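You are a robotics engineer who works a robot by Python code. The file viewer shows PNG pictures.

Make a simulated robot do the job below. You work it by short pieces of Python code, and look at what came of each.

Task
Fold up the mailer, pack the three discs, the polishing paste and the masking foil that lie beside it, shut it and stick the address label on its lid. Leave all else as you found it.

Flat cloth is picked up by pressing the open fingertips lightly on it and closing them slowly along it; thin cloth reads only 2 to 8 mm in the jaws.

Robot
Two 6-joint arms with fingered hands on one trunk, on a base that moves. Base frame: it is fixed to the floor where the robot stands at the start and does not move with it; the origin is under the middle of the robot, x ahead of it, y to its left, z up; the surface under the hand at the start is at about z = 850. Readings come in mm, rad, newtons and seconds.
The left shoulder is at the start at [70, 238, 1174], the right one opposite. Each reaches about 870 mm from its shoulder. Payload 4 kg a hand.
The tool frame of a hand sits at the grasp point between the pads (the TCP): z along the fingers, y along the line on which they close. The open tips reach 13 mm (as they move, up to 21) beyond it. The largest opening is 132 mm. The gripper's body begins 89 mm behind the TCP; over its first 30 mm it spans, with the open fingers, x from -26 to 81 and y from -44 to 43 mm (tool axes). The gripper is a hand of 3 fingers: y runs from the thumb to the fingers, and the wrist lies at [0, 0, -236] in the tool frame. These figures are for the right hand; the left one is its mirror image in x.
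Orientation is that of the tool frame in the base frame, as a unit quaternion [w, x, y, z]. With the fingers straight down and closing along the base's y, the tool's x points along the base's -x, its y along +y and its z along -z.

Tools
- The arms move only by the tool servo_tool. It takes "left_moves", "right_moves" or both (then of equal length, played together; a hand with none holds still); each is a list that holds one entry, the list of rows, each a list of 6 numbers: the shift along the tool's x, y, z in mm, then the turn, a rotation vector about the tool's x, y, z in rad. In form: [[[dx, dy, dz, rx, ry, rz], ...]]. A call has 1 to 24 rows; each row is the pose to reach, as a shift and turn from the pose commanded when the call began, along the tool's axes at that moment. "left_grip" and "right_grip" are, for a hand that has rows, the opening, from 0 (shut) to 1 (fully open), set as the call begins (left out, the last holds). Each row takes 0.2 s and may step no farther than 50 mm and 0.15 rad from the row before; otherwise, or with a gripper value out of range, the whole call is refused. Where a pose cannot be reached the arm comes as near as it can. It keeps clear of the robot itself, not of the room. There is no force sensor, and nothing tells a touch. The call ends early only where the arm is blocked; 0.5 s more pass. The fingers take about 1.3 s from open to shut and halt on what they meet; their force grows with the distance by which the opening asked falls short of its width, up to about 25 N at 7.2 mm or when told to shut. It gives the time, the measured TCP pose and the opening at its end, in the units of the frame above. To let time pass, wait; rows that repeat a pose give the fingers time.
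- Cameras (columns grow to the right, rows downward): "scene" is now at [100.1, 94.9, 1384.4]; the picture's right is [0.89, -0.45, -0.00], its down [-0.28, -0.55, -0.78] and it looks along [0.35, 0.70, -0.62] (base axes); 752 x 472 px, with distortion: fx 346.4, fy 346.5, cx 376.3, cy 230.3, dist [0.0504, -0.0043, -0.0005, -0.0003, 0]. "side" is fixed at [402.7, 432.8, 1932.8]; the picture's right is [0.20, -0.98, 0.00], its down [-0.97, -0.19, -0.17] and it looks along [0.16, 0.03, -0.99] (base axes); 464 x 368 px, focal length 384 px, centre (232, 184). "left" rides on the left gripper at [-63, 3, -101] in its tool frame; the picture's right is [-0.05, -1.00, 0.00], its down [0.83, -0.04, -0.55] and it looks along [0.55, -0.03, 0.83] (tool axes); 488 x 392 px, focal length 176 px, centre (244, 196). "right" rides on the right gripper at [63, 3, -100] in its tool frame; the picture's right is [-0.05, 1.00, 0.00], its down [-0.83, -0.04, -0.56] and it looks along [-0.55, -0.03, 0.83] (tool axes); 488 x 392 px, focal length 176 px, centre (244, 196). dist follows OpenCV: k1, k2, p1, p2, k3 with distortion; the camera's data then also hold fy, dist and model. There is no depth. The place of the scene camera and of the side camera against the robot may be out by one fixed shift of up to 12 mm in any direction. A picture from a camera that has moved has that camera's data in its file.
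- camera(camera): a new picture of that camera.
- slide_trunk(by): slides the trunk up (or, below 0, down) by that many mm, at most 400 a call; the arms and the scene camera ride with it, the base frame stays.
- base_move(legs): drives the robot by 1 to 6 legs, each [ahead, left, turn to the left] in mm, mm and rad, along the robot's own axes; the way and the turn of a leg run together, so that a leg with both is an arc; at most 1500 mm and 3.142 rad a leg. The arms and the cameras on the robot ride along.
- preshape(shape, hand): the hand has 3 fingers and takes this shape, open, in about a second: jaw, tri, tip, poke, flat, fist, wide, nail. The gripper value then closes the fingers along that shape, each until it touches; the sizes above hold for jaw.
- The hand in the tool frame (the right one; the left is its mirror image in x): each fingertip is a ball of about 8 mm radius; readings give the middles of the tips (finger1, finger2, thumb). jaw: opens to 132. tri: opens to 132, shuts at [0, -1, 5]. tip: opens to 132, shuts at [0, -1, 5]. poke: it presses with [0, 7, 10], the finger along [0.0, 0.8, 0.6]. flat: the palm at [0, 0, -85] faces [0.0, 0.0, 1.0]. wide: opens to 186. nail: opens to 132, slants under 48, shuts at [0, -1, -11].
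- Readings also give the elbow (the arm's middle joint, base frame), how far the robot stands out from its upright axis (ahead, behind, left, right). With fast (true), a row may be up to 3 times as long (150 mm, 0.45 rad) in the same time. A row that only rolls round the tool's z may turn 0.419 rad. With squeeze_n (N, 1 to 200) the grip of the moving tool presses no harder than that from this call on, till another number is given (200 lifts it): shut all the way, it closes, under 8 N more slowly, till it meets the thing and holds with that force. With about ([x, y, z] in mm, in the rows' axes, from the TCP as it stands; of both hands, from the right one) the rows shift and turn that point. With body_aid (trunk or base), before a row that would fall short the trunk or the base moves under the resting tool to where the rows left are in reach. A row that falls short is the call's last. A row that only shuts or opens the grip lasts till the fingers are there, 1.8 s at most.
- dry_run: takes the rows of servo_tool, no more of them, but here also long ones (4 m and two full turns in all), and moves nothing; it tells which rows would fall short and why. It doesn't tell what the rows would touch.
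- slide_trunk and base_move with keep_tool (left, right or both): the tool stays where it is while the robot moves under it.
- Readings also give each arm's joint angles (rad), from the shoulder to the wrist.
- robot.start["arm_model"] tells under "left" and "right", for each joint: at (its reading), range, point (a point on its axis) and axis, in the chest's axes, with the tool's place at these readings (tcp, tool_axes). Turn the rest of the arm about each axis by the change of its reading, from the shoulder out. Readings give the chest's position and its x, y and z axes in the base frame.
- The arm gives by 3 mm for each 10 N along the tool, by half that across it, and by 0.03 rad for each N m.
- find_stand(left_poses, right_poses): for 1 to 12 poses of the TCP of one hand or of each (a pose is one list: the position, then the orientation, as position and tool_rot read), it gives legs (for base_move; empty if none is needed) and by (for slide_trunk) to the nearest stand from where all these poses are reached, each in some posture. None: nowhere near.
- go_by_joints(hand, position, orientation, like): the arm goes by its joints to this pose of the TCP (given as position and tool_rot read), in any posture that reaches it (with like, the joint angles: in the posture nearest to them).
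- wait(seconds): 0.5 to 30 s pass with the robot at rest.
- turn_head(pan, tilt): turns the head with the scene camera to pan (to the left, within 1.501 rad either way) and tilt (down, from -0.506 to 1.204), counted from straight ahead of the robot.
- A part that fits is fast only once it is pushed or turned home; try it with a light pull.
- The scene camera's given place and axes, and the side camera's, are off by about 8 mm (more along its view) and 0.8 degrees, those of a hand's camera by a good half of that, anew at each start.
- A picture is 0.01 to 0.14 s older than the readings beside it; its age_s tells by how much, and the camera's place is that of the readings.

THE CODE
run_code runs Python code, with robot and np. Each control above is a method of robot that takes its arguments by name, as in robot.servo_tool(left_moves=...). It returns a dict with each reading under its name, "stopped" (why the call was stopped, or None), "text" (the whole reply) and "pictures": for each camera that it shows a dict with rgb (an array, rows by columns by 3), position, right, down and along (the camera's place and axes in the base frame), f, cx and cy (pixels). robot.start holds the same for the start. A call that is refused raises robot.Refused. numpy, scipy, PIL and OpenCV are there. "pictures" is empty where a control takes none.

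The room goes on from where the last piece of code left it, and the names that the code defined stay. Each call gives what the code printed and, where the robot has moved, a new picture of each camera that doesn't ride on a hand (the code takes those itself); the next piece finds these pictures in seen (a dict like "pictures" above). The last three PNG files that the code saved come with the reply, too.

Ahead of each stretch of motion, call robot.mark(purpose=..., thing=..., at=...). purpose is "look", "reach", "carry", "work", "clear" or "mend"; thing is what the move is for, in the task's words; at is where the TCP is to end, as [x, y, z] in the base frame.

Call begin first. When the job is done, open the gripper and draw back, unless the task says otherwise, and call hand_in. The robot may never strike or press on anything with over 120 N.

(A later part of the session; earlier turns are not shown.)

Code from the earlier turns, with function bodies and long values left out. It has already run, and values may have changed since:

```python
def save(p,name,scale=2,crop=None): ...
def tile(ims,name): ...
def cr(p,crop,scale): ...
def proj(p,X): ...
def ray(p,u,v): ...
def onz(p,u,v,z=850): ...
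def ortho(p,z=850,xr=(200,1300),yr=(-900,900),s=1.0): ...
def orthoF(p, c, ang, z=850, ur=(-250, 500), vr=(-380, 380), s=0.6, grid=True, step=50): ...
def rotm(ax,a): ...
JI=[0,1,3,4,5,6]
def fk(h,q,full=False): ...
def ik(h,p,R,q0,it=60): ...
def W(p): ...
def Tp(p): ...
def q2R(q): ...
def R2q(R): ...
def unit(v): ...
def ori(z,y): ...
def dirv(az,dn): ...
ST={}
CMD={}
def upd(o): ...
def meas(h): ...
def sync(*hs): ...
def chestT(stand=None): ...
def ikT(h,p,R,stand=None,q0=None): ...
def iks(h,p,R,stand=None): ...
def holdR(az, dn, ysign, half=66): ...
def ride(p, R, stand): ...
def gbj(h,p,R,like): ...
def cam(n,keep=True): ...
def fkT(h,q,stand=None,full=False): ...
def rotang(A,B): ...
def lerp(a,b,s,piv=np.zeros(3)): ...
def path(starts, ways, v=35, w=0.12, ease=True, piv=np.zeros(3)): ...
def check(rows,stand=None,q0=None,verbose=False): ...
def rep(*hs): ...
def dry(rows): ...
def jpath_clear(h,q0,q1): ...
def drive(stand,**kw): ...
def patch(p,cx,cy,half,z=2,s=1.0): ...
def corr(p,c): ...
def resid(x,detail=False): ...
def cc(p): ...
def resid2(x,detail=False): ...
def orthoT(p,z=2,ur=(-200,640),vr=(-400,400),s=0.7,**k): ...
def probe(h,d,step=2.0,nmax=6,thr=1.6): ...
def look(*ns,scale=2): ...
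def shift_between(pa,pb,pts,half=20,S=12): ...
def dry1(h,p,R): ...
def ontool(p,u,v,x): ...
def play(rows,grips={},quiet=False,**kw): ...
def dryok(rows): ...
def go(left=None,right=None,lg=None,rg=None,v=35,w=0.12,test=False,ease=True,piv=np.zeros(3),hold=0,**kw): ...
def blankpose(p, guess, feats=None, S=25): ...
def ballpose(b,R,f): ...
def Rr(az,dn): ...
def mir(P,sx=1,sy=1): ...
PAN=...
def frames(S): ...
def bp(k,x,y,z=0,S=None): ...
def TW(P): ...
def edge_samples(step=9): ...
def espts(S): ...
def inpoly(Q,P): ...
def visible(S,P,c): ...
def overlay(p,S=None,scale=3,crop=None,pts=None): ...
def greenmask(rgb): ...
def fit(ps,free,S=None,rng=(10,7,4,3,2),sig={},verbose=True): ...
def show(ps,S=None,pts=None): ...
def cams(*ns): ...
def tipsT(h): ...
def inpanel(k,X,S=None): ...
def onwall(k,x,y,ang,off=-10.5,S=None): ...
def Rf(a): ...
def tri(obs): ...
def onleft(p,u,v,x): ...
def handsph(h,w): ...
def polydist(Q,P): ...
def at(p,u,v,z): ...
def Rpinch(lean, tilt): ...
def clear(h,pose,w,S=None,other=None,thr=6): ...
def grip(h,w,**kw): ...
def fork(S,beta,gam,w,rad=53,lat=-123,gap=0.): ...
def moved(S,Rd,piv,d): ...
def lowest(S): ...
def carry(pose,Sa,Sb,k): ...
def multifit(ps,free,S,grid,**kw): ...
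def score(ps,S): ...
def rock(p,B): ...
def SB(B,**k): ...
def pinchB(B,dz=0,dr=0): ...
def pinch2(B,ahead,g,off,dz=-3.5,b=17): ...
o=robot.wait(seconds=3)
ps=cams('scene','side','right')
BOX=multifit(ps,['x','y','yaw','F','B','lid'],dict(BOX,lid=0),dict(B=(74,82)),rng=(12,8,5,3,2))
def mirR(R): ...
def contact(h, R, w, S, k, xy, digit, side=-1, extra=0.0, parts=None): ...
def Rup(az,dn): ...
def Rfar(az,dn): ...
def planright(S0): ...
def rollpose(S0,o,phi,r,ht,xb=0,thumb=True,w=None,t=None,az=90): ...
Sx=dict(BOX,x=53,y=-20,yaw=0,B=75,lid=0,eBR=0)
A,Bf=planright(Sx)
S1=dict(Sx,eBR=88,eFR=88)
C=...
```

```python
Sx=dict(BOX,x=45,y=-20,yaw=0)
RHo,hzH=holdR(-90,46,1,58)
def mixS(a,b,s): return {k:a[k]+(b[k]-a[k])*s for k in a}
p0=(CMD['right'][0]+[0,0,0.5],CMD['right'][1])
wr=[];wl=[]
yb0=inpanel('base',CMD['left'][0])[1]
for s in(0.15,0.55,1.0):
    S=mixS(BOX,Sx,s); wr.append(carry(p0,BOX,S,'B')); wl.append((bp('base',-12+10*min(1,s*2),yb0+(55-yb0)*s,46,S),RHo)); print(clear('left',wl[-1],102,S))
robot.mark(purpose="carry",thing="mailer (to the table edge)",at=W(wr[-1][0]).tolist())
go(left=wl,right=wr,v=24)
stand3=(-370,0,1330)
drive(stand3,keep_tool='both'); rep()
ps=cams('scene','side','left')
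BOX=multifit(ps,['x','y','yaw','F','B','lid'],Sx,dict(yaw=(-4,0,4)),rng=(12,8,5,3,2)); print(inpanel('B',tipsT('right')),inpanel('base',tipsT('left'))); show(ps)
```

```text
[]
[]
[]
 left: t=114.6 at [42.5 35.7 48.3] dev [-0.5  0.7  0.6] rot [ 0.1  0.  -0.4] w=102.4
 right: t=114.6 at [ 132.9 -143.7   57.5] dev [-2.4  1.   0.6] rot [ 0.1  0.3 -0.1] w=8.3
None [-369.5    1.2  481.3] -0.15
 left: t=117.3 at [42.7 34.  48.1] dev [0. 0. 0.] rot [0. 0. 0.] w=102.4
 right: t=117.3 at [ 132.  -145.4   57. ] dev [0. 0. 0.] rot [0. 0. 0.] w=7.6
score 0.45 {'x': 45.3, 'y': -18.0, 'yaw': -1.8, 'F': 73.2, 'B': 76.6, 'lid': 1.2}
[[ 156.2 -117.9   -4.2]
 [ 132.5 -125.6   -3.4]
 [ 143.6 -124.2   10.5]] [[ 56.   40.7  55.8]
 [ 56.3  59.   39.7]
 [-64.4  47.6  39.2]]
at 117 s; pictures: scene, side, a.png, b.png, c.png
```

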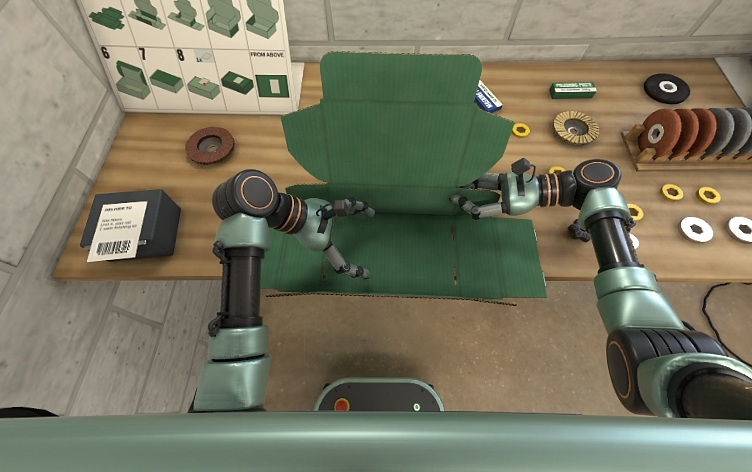

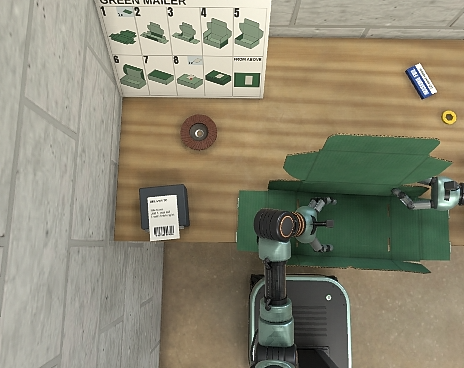

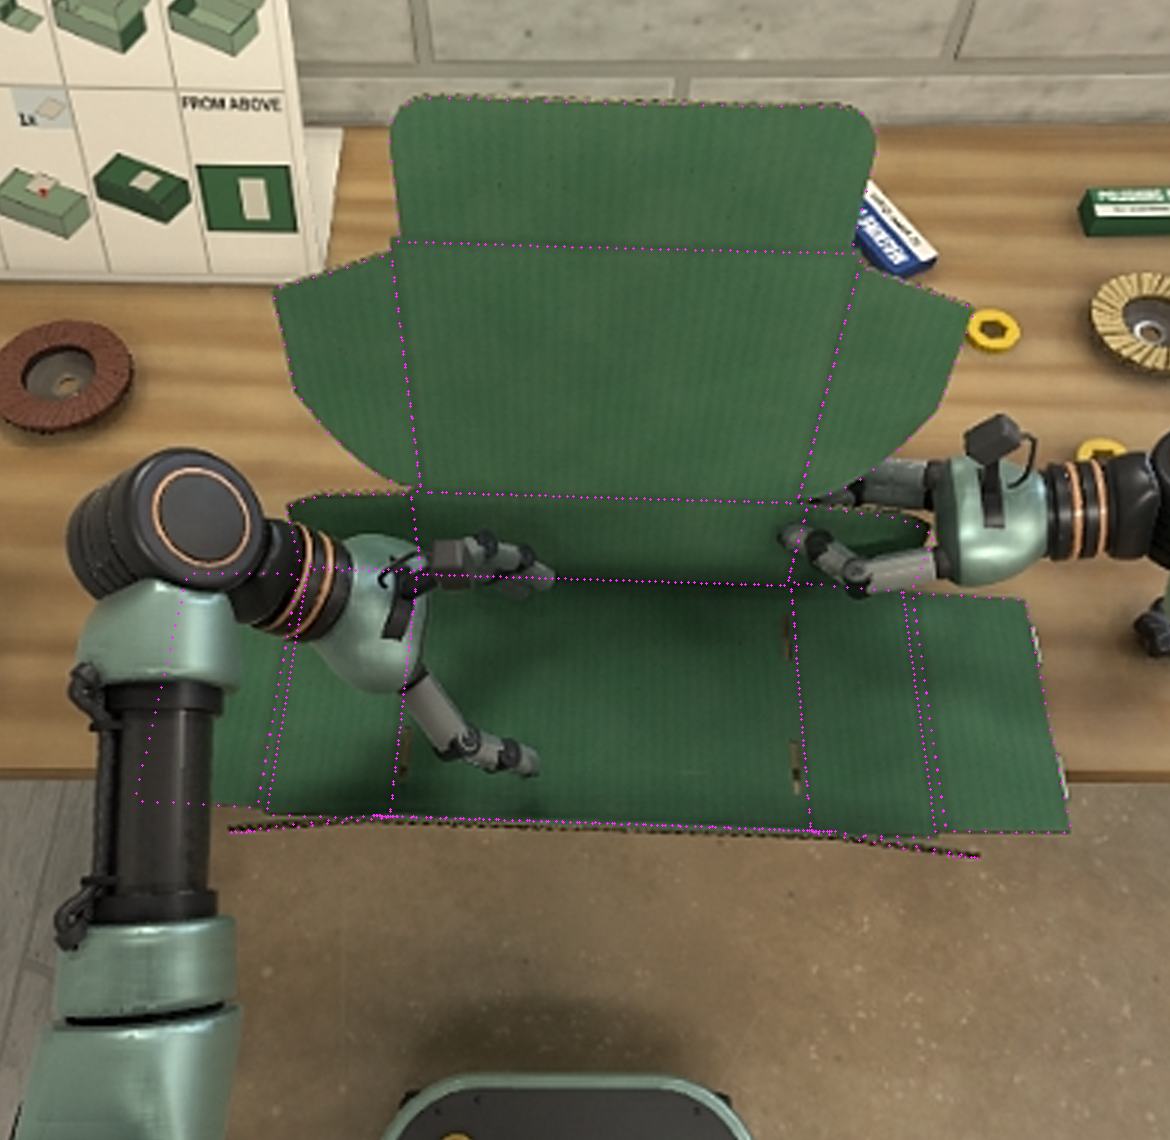

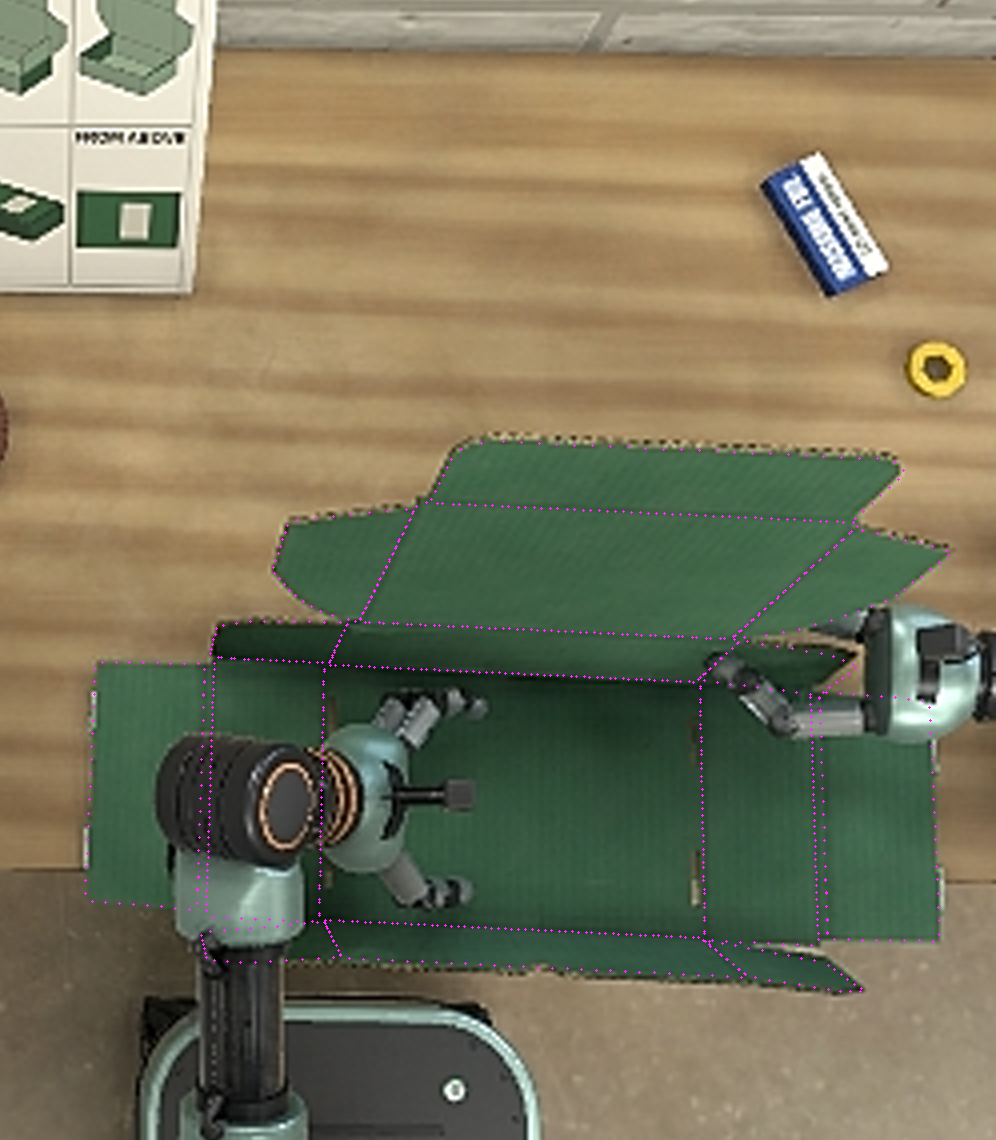

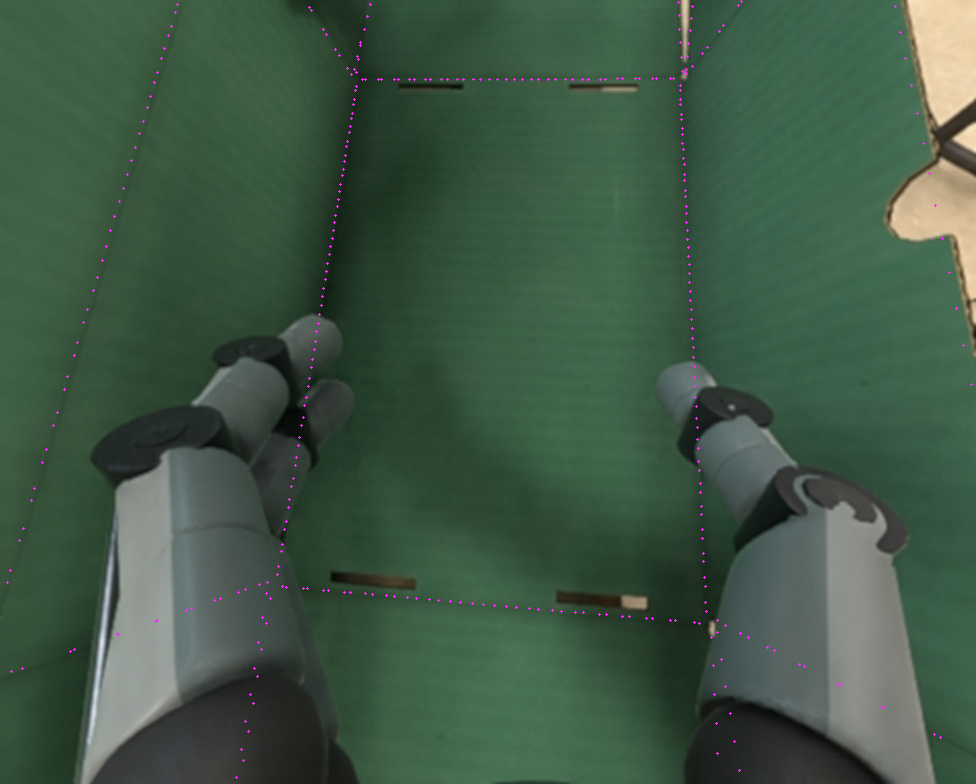

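```python
Ry=rotm([0,0,1],np.radians(BOX['yaw']))
ph=bp('base',7,55,0); ph[2]=14.5
robot.mark(purpose="work",thing="mailer's base (hold it down)",at=W(ph).tolist())
go(left=[(ph+[0,0,16],Ry@RHo),(ph,Ry@RHo)],v=14)
BOX.update(B=76,lid=0)
A,Bf=planright(BOX)
robot.mark(purpose="work",thing="mailer's right back ear",at=W(A[-1][0][0]).tolist())
grip('right',22)
p,R=CMD['right']; w0=[(p+[0,-22,-1],R),((A[0][0][0]+[6,0,2]),A[0][0][1])]
rows=path(CMD,{'right':w0+[a[0] for a in A]},15); print([clear('right',a[0],50,a[2],other=(meas('left'),102),thr=2) for a in A])
go(right=w0,rg=50,v=20)
ps=cams('scene','side','right'); BOX=fit(ps,['x','y','yaw','F','B','lid','eBR'],sig=dict(lid=1)); print(inpanel('eBR',tipsT('right'))); show(ps)
```

```text
left: t=118.6 at [55.2 34.6 20.5] dev [ 1.1 -2.1  6. ] rot [-0.5  0.6  0.2] w=102.8
right width 24.2 [[12.3, 22.9, 6.1], [-12.2, 18.8, 4.9], [-0.6, -20.5, 3.8]] t 120.8
[[('eBR', 'f1tip', -0.1)], [('eBR', 'f1tip', -0.4)], [('eBR', 'f1tip', -0.3)], [('eBR', 'f1tip', -0.1)], [('eBR', 'f1tip', -0.3)], [('eBR', 'f1tip', -0.4)]]
 right: t=122.4 at [ 118.7 -215.8   42.7] dev [1.3 1.5 0.4] rot [0.2 0.3 0.2] w=50.2
{'x': 45.1, 'y': -19.4, 'yaw': -1.7, 'F': 73.6, 'B': 66.7, 'lid': -0.8, 'eBR': 6.6} med 0.34
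[[ 144.6 -184.5   -8. ]
 [ 123.5 -191.1  -18.5]
 [ 108.6 -195.4   48.4]]
at 122 s; pictures: scene, side, a.png, b.png, c.png
```

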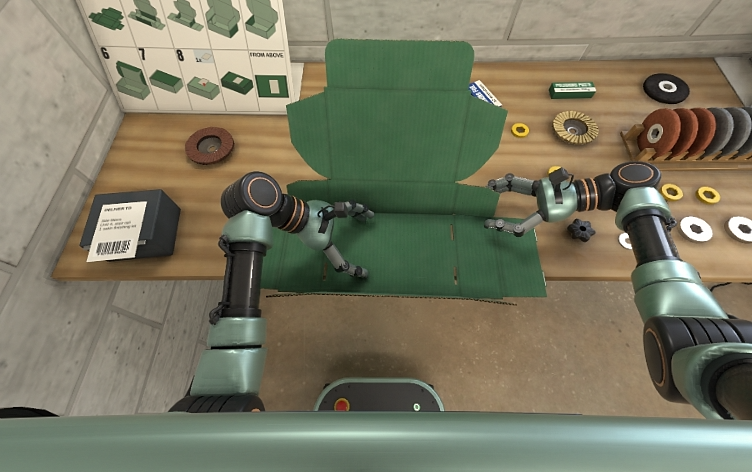

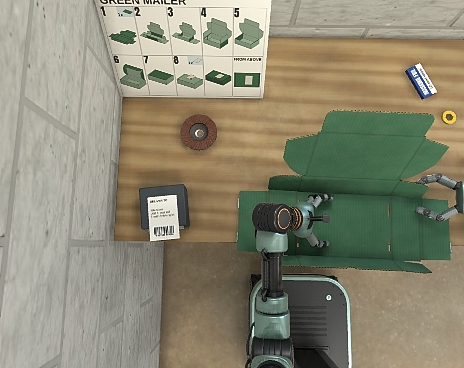

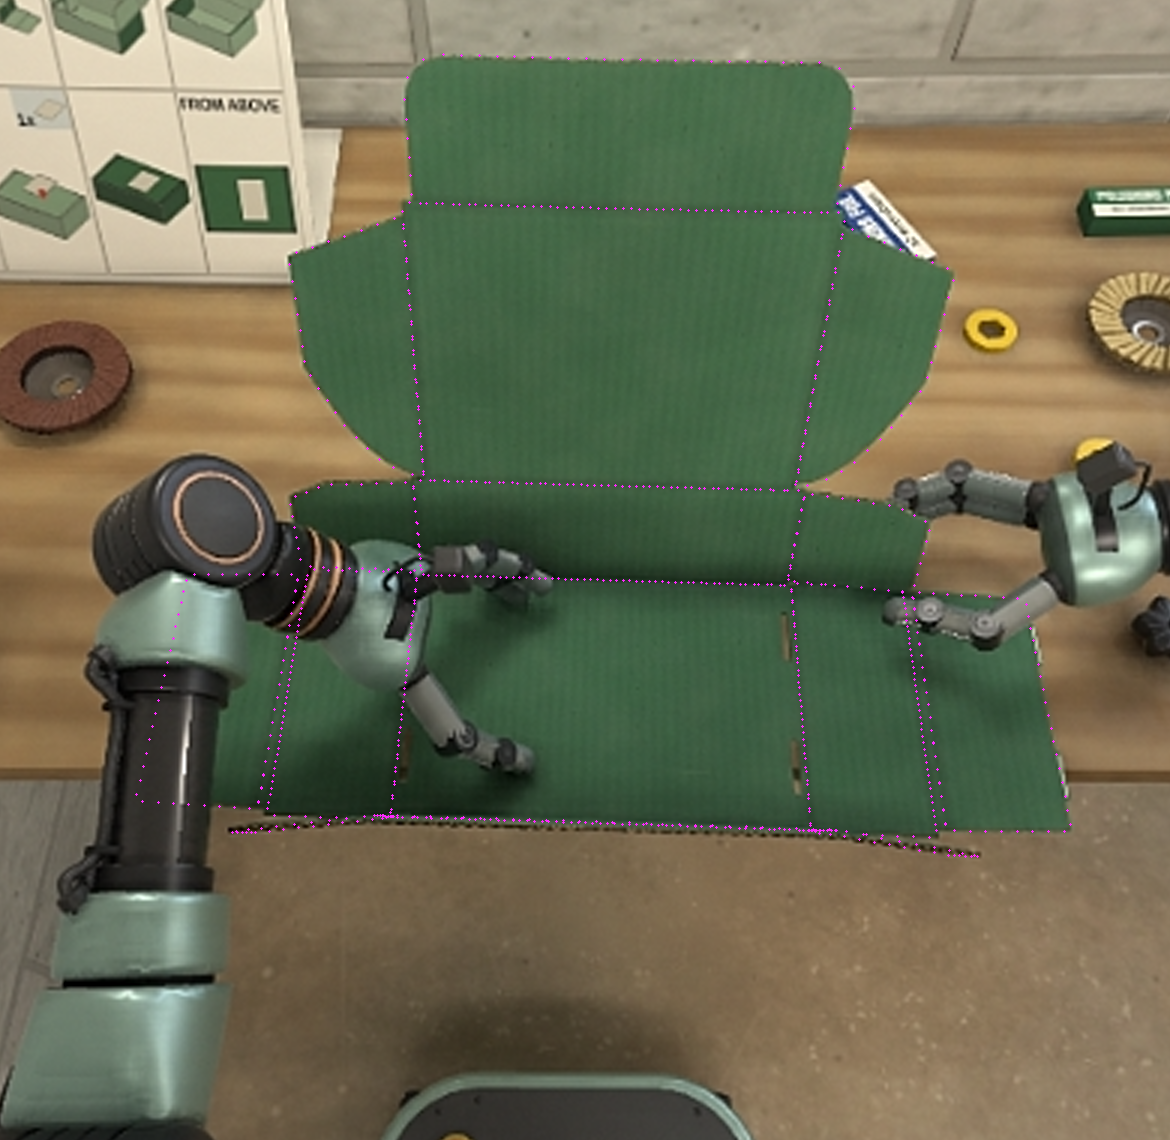

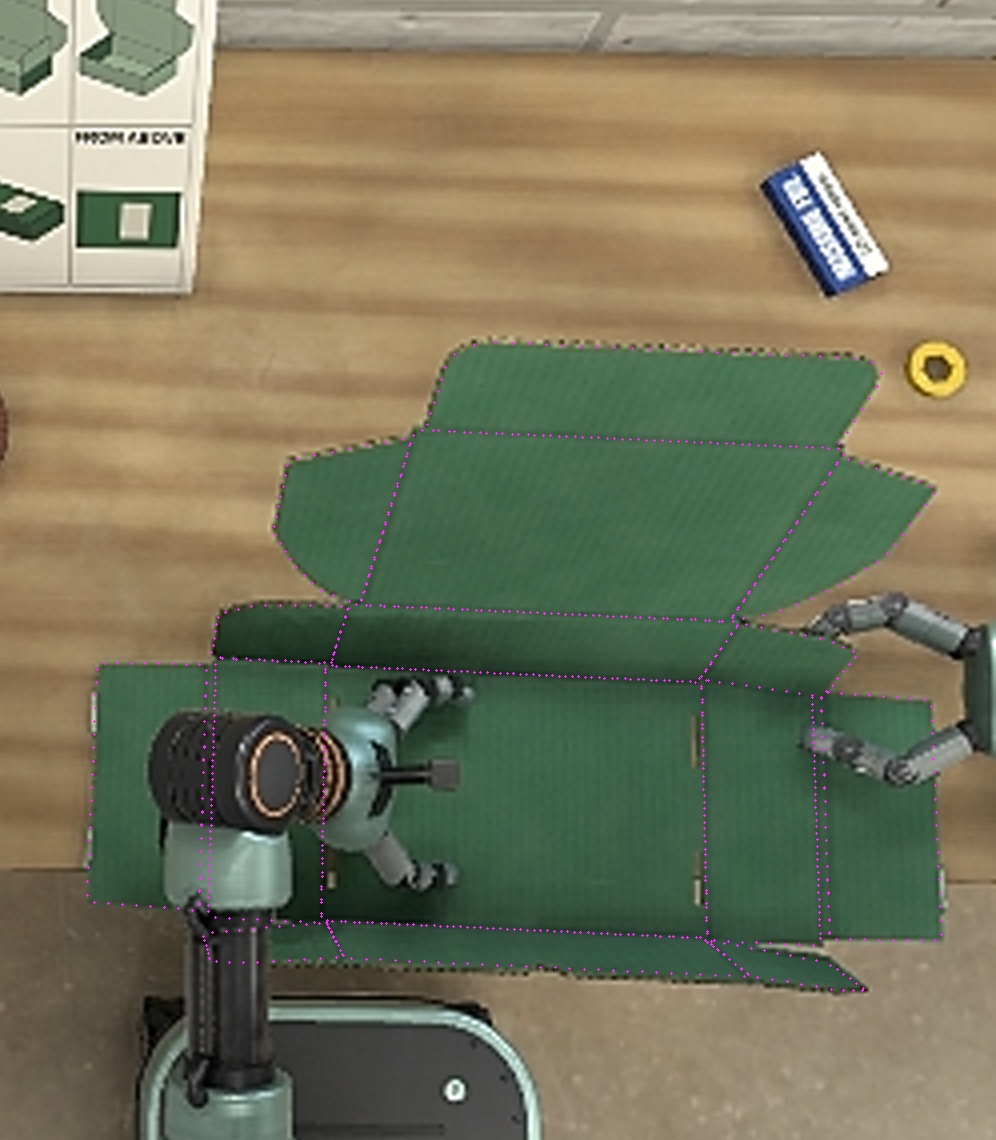

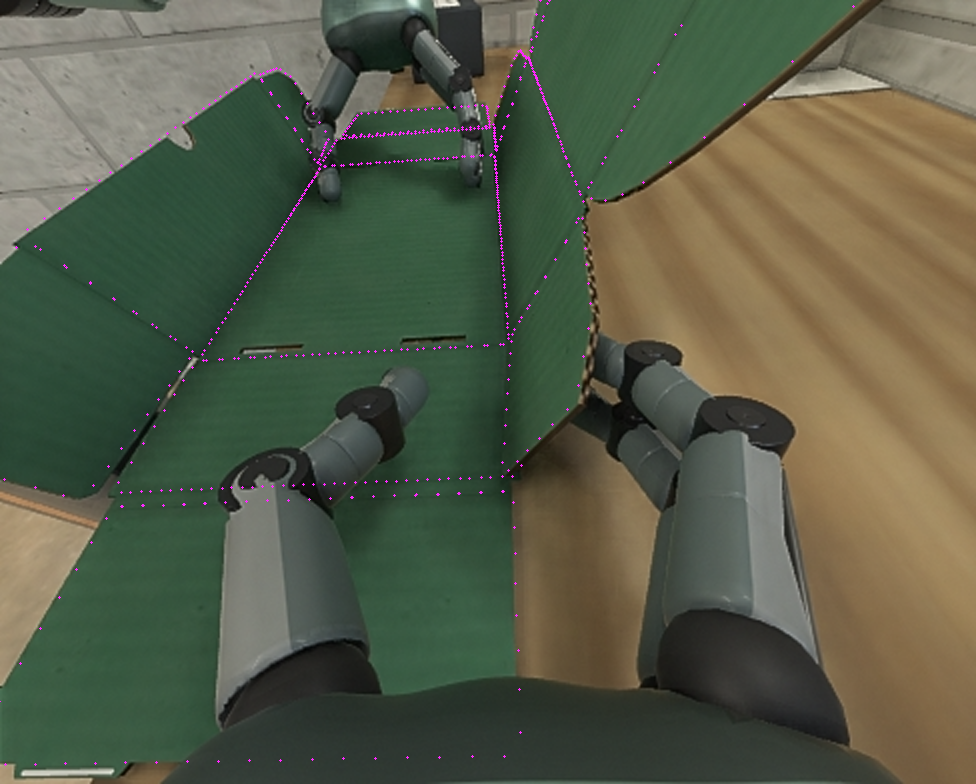

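```python
ps=cams('scene','side','right'); show(ps)
```

```text
at 122 s; pictures: a.png, b.png, c.png
```

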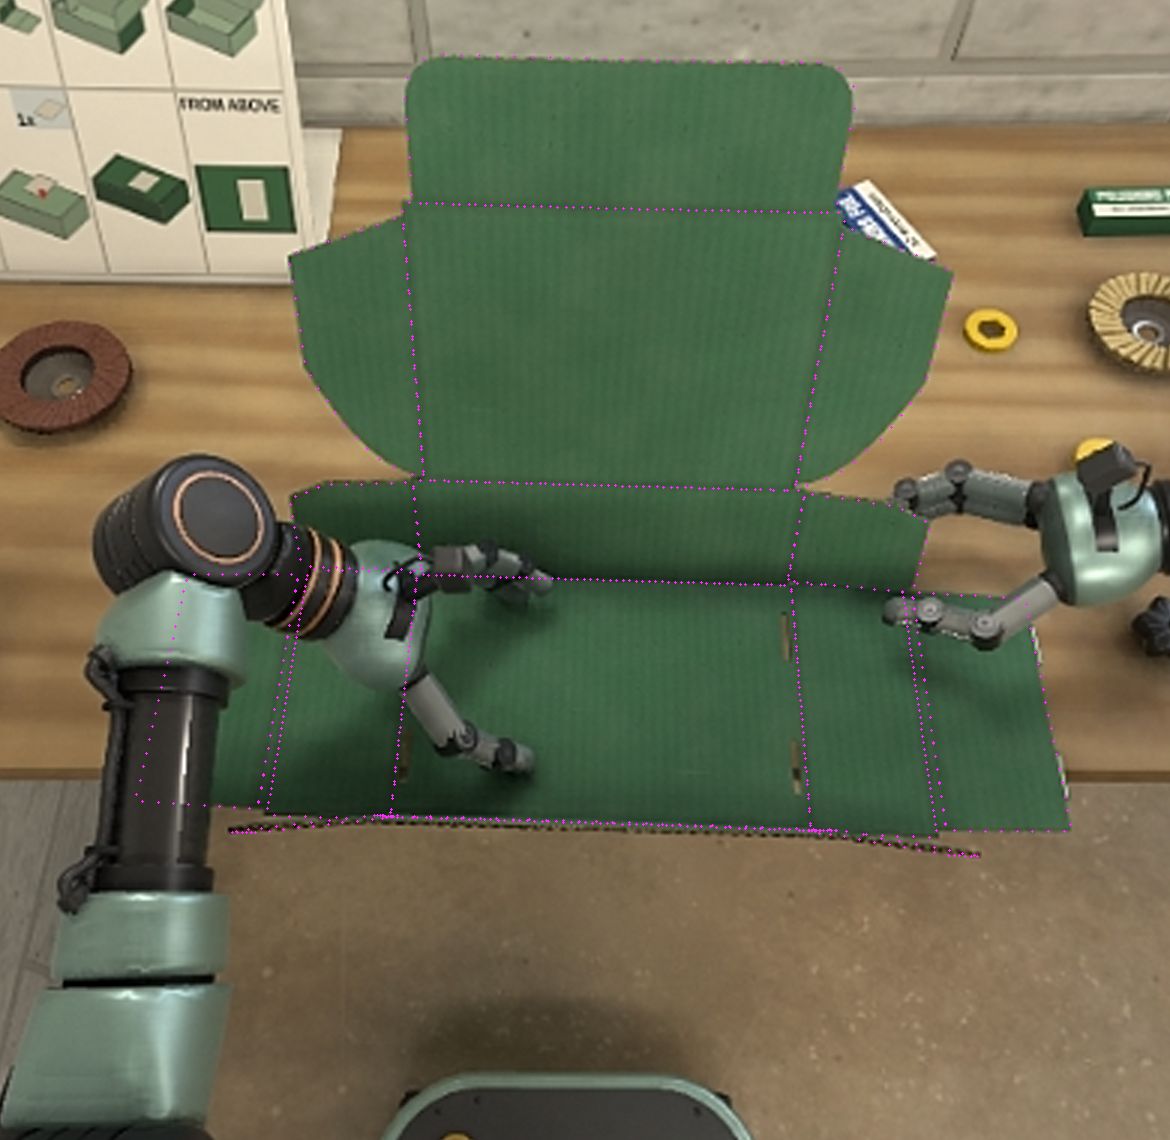

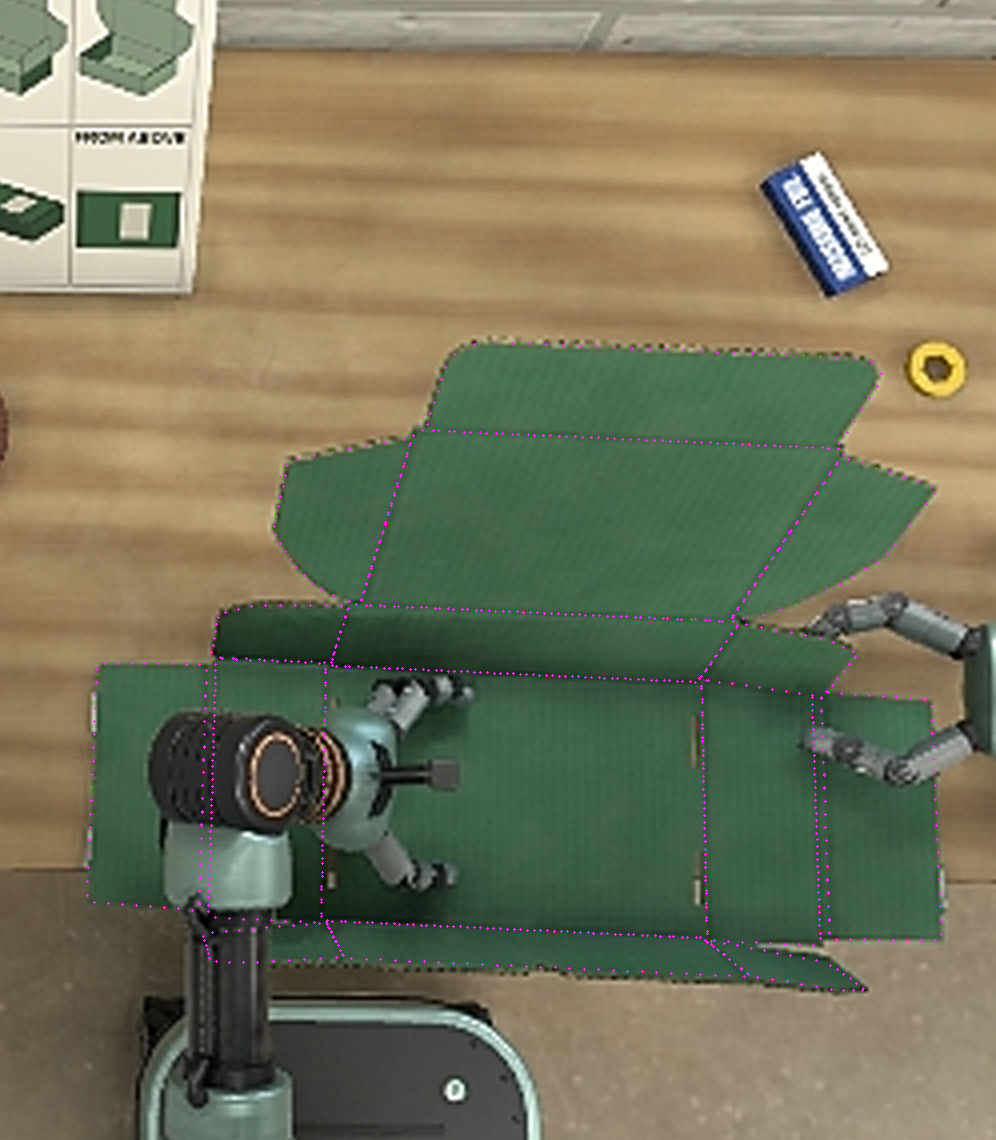

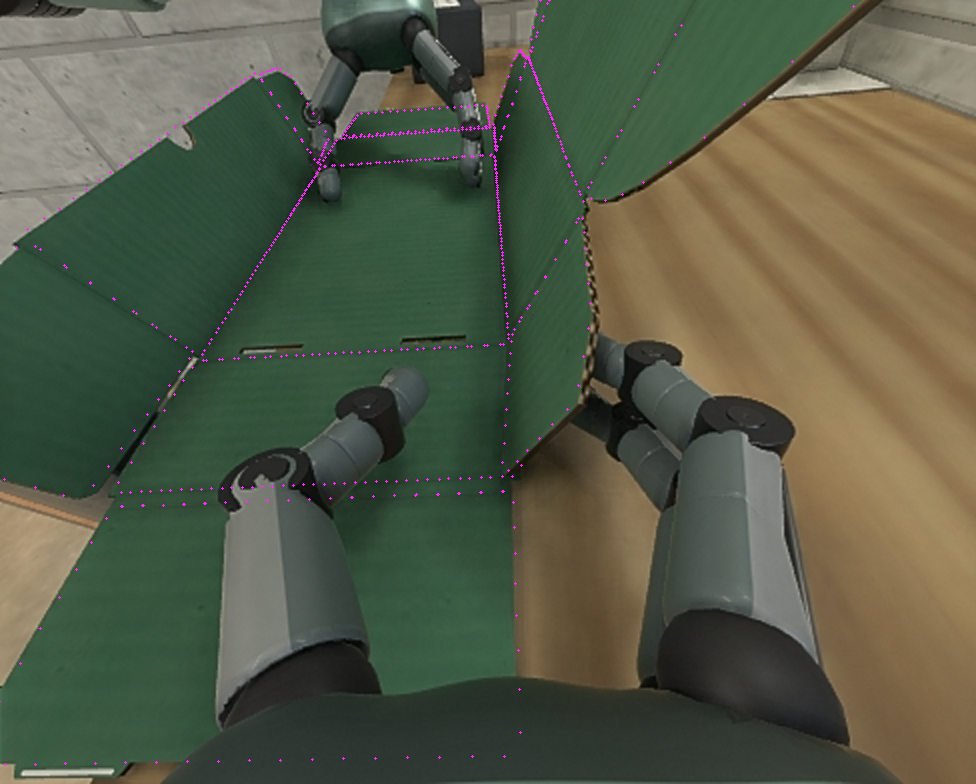

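```python
print(PAN)
oth=(meas('left'),102)
for Bv in (67,75,85):
    S0=dict(BOX,B=Bv)
    A,Bf=planright(S0)
    print('B',Bv)
    for (p,R),w,S in A:
        print(S['eBR'],p.round(1),clear('right',(p,R),w,S,oth), 'ear low',min(bp('eBR',x,y,0,S)[2] for x,y in PAN['eBR'][3]).round(1))
for (p,R),w,S in Bf:
    print(S['eFR'],p.round(1),clear('right',(p,R),w,S,oth))
print(tipsT('right'),tipsT('left'))
```

```text
{'base': (None, None, None, [(-89, -133), (89, -133), (89, 133), (-89, 133)]), 'F': ('base', (-89, 0), (0, 1, 0), [(-89, -130), (-89, 130), (-167, 130), (-167, -130)]), 'B': ('base', (89, 0), (0, -1, 0), [(89, -130), (89, 130), (167, 130), (167, -130)]), 'lid': ('B', (167, 0), (0, -1, 0), [(167, -123), (167, 123), (343, 123), (343, -123)]), 'tuck': ('lid', (343, 0), (0, -1, 0), [(343, -117), (343, 117), (399, 117), (410, 112), (415, 100), (415, -100), (410, -112), (399, -117)]), 'eFL': ('F', (0, 130), (1, 0, 0), [(-93, 130), (-93, 213), (-95, 215), (-149, 215), (-161, 190), (-165, 130)]), 'eBL': ('B', (0, 130), (1, 0, 0), [(93, 130), (93, 213), (95, 215), (149, 215), (161, 190), (165, 130)]), 'wL': ('lid', (0, 123), (1, 0, 0), [(169, 123), (173, 138), (185, 155), (210, 174), (243, 190.5), (312, 190.5), (336, 123)]), 'oL': ('base', (0, 133), (1, 0, 0), [(-90.5, 133), (90.5, 133), (90.5, 211), (-90.5, 211)]), 'sL': ('oL', (0, 211), (1, 0, 0), [(-86.5, 211), (86.5, 211), (86.5, 217.5), (-86.5, 217.5)]), 'iL': ('sL', (0, 217.5), (1, 0, 0), [(-86, 217.5), (86, 217.5), (83.5, 295), (-83.5, 295)]), 'eFR': ('F', (0, -130), (-1, 0, 0), [(-93, -130), (-93, -213), (-95, -215), (-149, -215), (-161, -190), (-165, -130)]), 'eBR': ('B', (0, -130), (-1, 0, 0), [(93, -130), (93, -213), (95, -215), (149, -215), (161, -190), (165, -130)]), 'wR': ('lid', (0, -123), (-1, 0, 0), [(169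, -123), (173, -138), (185, -155), (210, -174), (243, -190.5), (312, -190.5), (336, -123)]), 'oR': ('base', (0, -133), (-1, 0, 0), [(-90.5, -133), (90.5, -133), (90.5, -211), (-90.5, -211)]), 'sR': ('oR', (0, -211), (-1, 0, 0), [(-86.5, -211), (86.5, -211), (86.5, -217.5), (-86.5, -217.5)]), 'iR': ('sR', (0, -217.5), (-1, 0, 0), [(-86, -217.5), (86, -217.5), (83.5, -295), (-83.5, -295)])}
B 67
5 [ 118.4 -218.9   36.7] [('eBR', 'f1tip', -0.2)] ear low 5.4
30 [  94.  -216.4   47.1] [('eBR', 'f1tip', -0.4)] ear low 5.4
60 [  68.5 -197.2   58.1] [('eBR', 'f1tip', -0.2)] ear low 5.4
90 [  54.8 -164.    64.3] [('eBR', 'f1tip', -0.1)] ear low 5.4
115 [  56.7 -132.4   63.9] [('eBR', 'f1tip', -0.1)] ear low 5.4
137 [  68.5 -107.3   59.3] [('eBR', 'f1tip', -0.2)] ear low 5.4
B 75
5 [ 112.1 -218.6   40.1] [('eBR', 'f1tip', -0.3)] ear low 5.6
30 [  87.1 -215.7   46.8] [('eBR', 'f1tip', -0.1)] ear low 5.6
60 [  60.7 -196.1   54. ] [('eBR', 'f1tip', -0.4)] ear low 5.6
90 [  46.8 -163.7   57.9] [('eBR', 'f1tip', -0.1)] ear low 5.6
115 [  48.4 -132.6   57.7] [('eBR', 'f1tip', -0.2)] ear low 5.6
137 [  60.3 -107.8   54.8] [('eBR', 'f1tip', -0.3)] ear low 5.6
B 85
5 [ 103.5 -218.1   42.6] [('eBR', 'f1tip', -0.3)] ear low 5.7
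30 [  78.  -214.4   44.9] [('eBR', 'f1tip', -0.4)] ear low 5.7
60 [  52.  -195.    47.2] [('eBR', 'f1tip', -0.5)] ear low 5.7
90 [  38.  -163.5   48.5] [('eBR', 'f1tip', -0.1)] ear low 5.7
115 [  39.3 -133.2   48.5] [('eBR', 'f1tip', -0.0)] ear low 5.7
137 [  50.8 -108.5   47.5] [('eBR', 'f1tip', -0.2)] ear low 5.7
-8 [ -96.1 -208.6   35.6] [('eFR', 'f21', -0.5)]
25 [ -54.4 -216.3   47.9] [('eFR', 'f2tip', -0.4)]
60 [ -16.6 -196.7   58.8] [('eFR', 'f2tip', -0.0)]
90 [   0.7 -162.4   63.4] [('eFR', 'f2tip', -0.5)]
115 [   1.7 -137.5   63.4] [('eFR', 'f1tip', -0.3)]
137 [  -4.9 -116.4   61.1] [('eFR', 'f1tip', -0.0)]
[[ 151.98848972 -207.74795125   52.07383585]
 [ 152.26397537 -215.55375539   28.94455723]
 [  85.0488715  -210.07471214   41.66933218]] [[112.74792276  21.8735347   29.8830877 ]
 [113.138074    39.21518447  12.3958076 ]
 [ -9.42182901  35.07345864  14.79919694]]
at 122 s; pictures: none, as the robot has not moved
```

```python
S0=dict(BOX,B=68); A,Bf=planright(S0)
ways=[a[0] for a in A[1:]]
robot.mark(purpose='work',thing='mailer: right back ear',at=W(ways[-1][0]).tolist())
go(right=ways,v=22)
rep('left')
ps=cams('scene','side','right')
S=multifit(ps,['x','y','yaw','B','eBR'],dict(BOX,eBR=135),{'B':[60,67],'eBR':[120,135]}); show(ps,S)
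```

```text
right: t=124.7 at [  69.2 -105.9   59.9] dev [1.7 1.4 1.1] rot [ 0.1  0.1 -0. ] w=49.1
 left: t=124.7 at [52.7 36.  20.9] dev [-1.4 -0.7  6.4] rot [-0.6  0.7  0.1] w=103.4
score 0.463 {'x': 45.5, 'y': -19.9, 'yaw': -1.6, 'B': 63.0, 'eBR': 135.9}
at 125 s; pictures: scene, side, a.png, b.png, c.png
```

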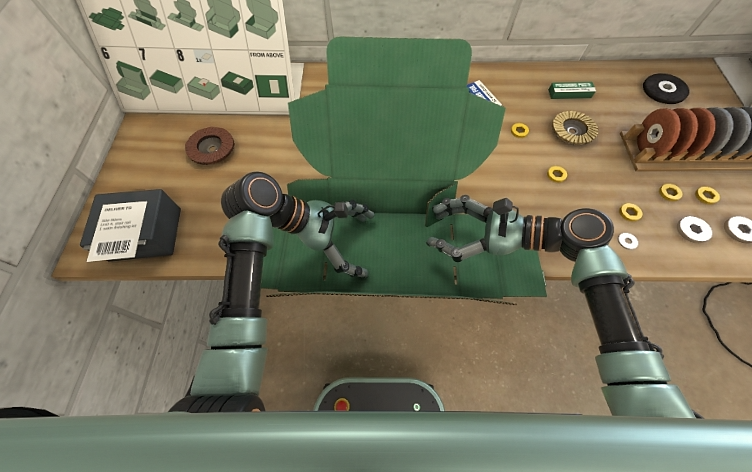

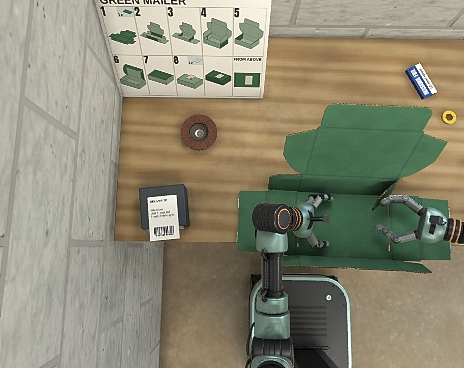

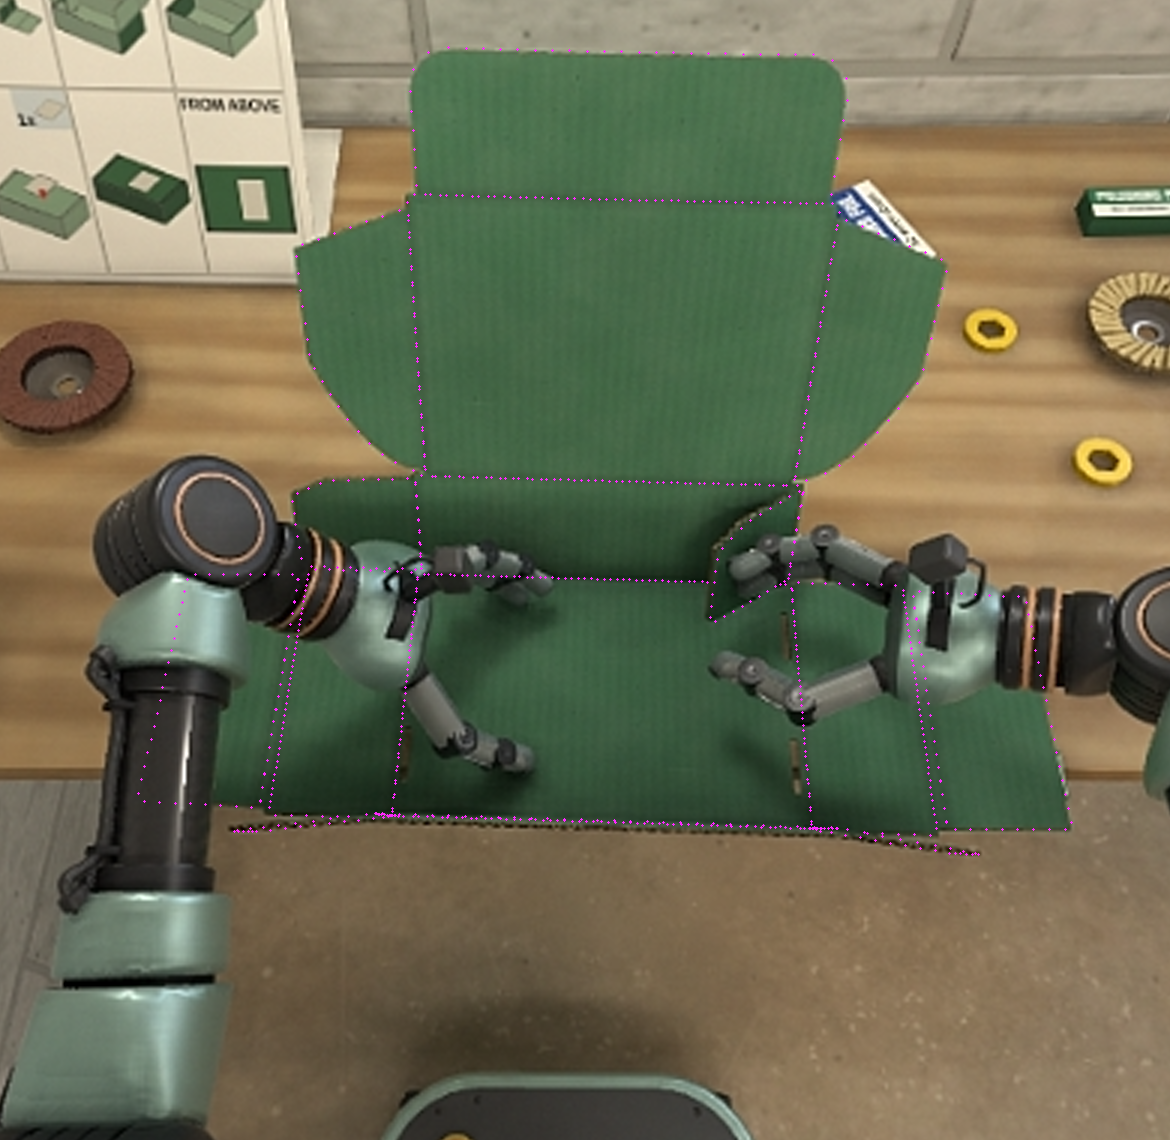

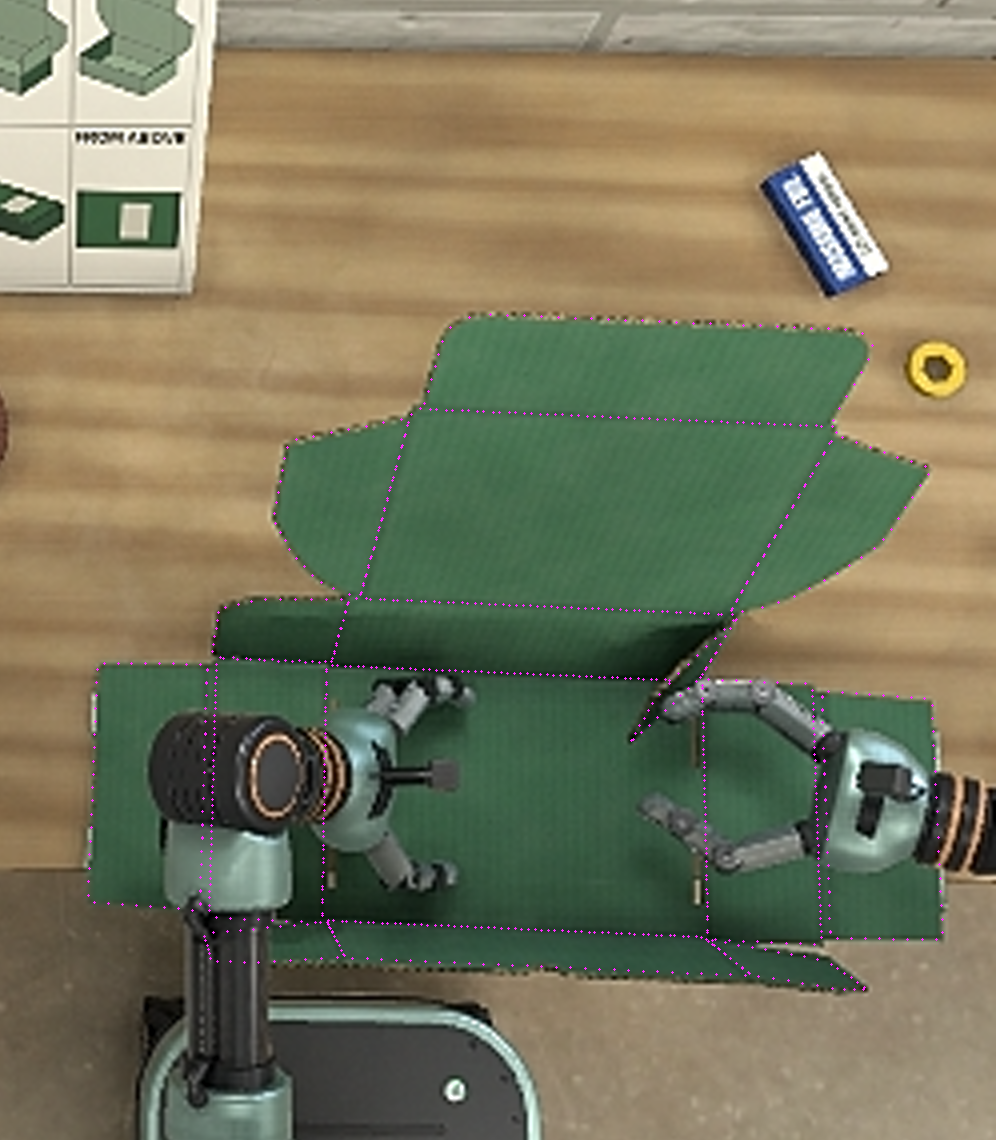

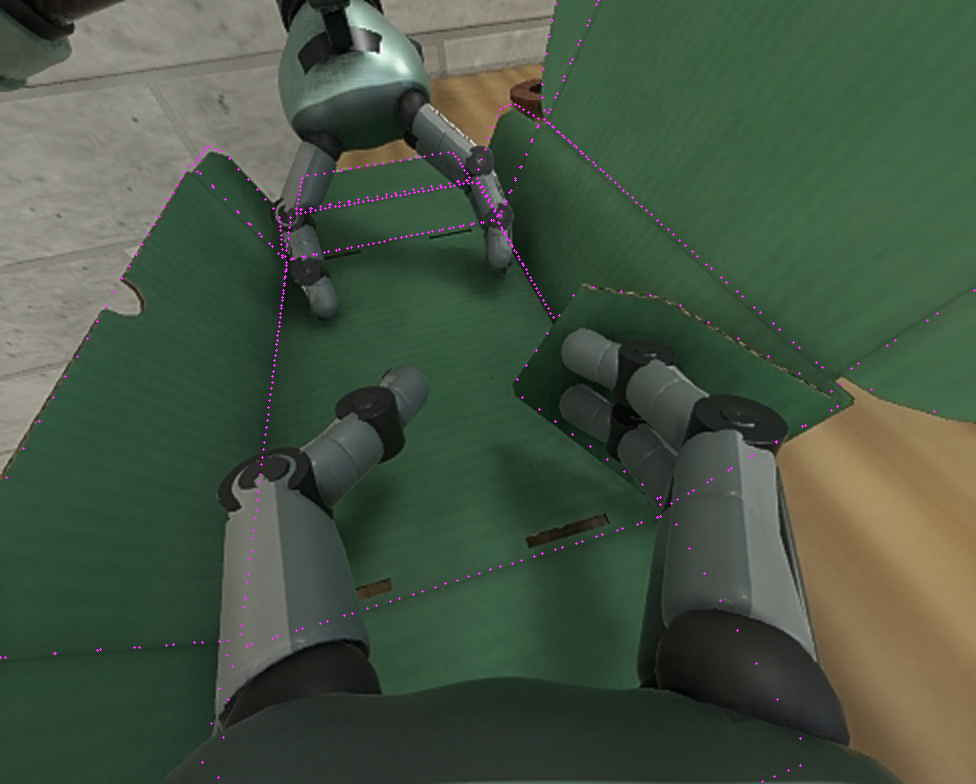

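```python
BOX.update(x=S['x'],y=S['y'],yaw=S['yaw'],B=66,eBR=75)
def pathclear(h,rows,w,S=None,other=None,thr=6):
    for i,r in enumerate(rows):
        wi=w[i] if hasattr(w,'__len__') else w
        c=clear(h,r,wi,S,other,thr)
        if c: print(i,r[0].round(0),c)
A,Bf=planright(BOX)
p0,R0=Bf[0][0]
Rm=lerp((np.zeros(3),Rfar(80,20)),(np.zeros(3),Rup(72,20)),0.55)[1]
ways=[((62,-195,64),Rfar(78,20)),((0,-262,56),Rm),((-92,-262,42),R0),(p0+[-12,-14,0],R0)]
rows=go(right=ways,v=45,w=0.14,test=True)
oth=(meas('left'),102)
pathclear('right',rows['right'],[50]*3+[25]*2+[0]*50,BOX,oth)
rows2=path({'right':ways[-1]},{'right':[b[0] for b in Bf]},22)
check({'right':rows['right']+rows2['right']})
print(ST['right_joint angles'])
```

```text
check right: n=15 err=0.1 margin=0.39 jump=0.23 end=[-0.76, 0.82, 0.0, 1.85, 2.22, -0.9, -2.01]
0 [  66. -129.   60.] [('eBR', 'f11', -11.3)]
1 [  63. -174.   63.] [('eBR', 'f1tip', -3.8)]
 check right: n=25 err=0.2 margin=0.31 jump=0.23 end=[-0.04, 0.28, 0.0, 1.6, 1.5, -1.7, -1.62]
[-0.112, 0.26, 0.0, 1.686, 1.466, -1.286, 0.106]
at 125 s; pictures: scene, side
```

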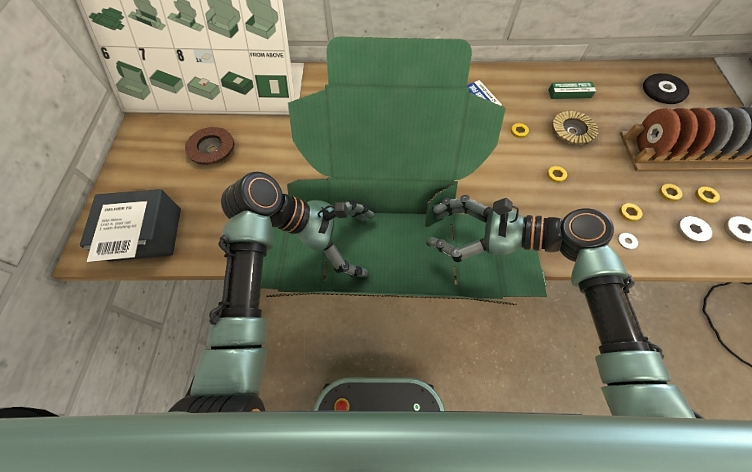

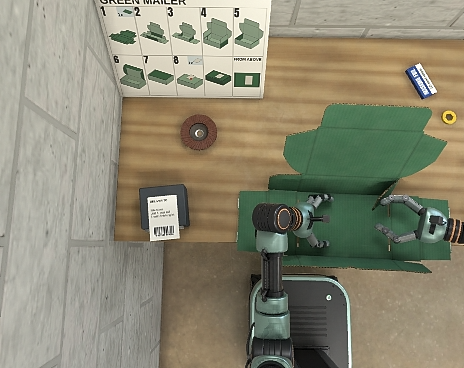

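```python
robot.mark(purpose='reach',thing='mailer: right front ear',at=W(ways[-1][0]).tolist())
go(right=ways,v=42,w=0.14,rg=0)
ps=cams('scene','side','right')
S=multifit(ps,['x','y','yaw','B','eBR','F','eFR'],BOX,{'B':[62,68],'eBR':[65,80]}); show(ps,S); print(tipsT('right'))
```

```text
right: t=128.4 at [-106.9 -223.3   34.7] dev [ 0.5 -0.  -0.9] rot [ 0.1 -0.2 -0.1] w=0.0
score 0.513 {'x': 46.1, 'y': -19.0, 'yaw': -1.9, 'B': 60.9, 'eBR': 69.0, 'F': 72.7, 'eFR': -0.3}
[[-117.00995984 -214.7917265    35.43684905]
 [ -94.91118357 -222.19636129   35.11208654]
 [-106.31574494 -222.31035429   33.53316744]]
at 128 s; pictures: scene, side, a.png, b.png, c.png
```

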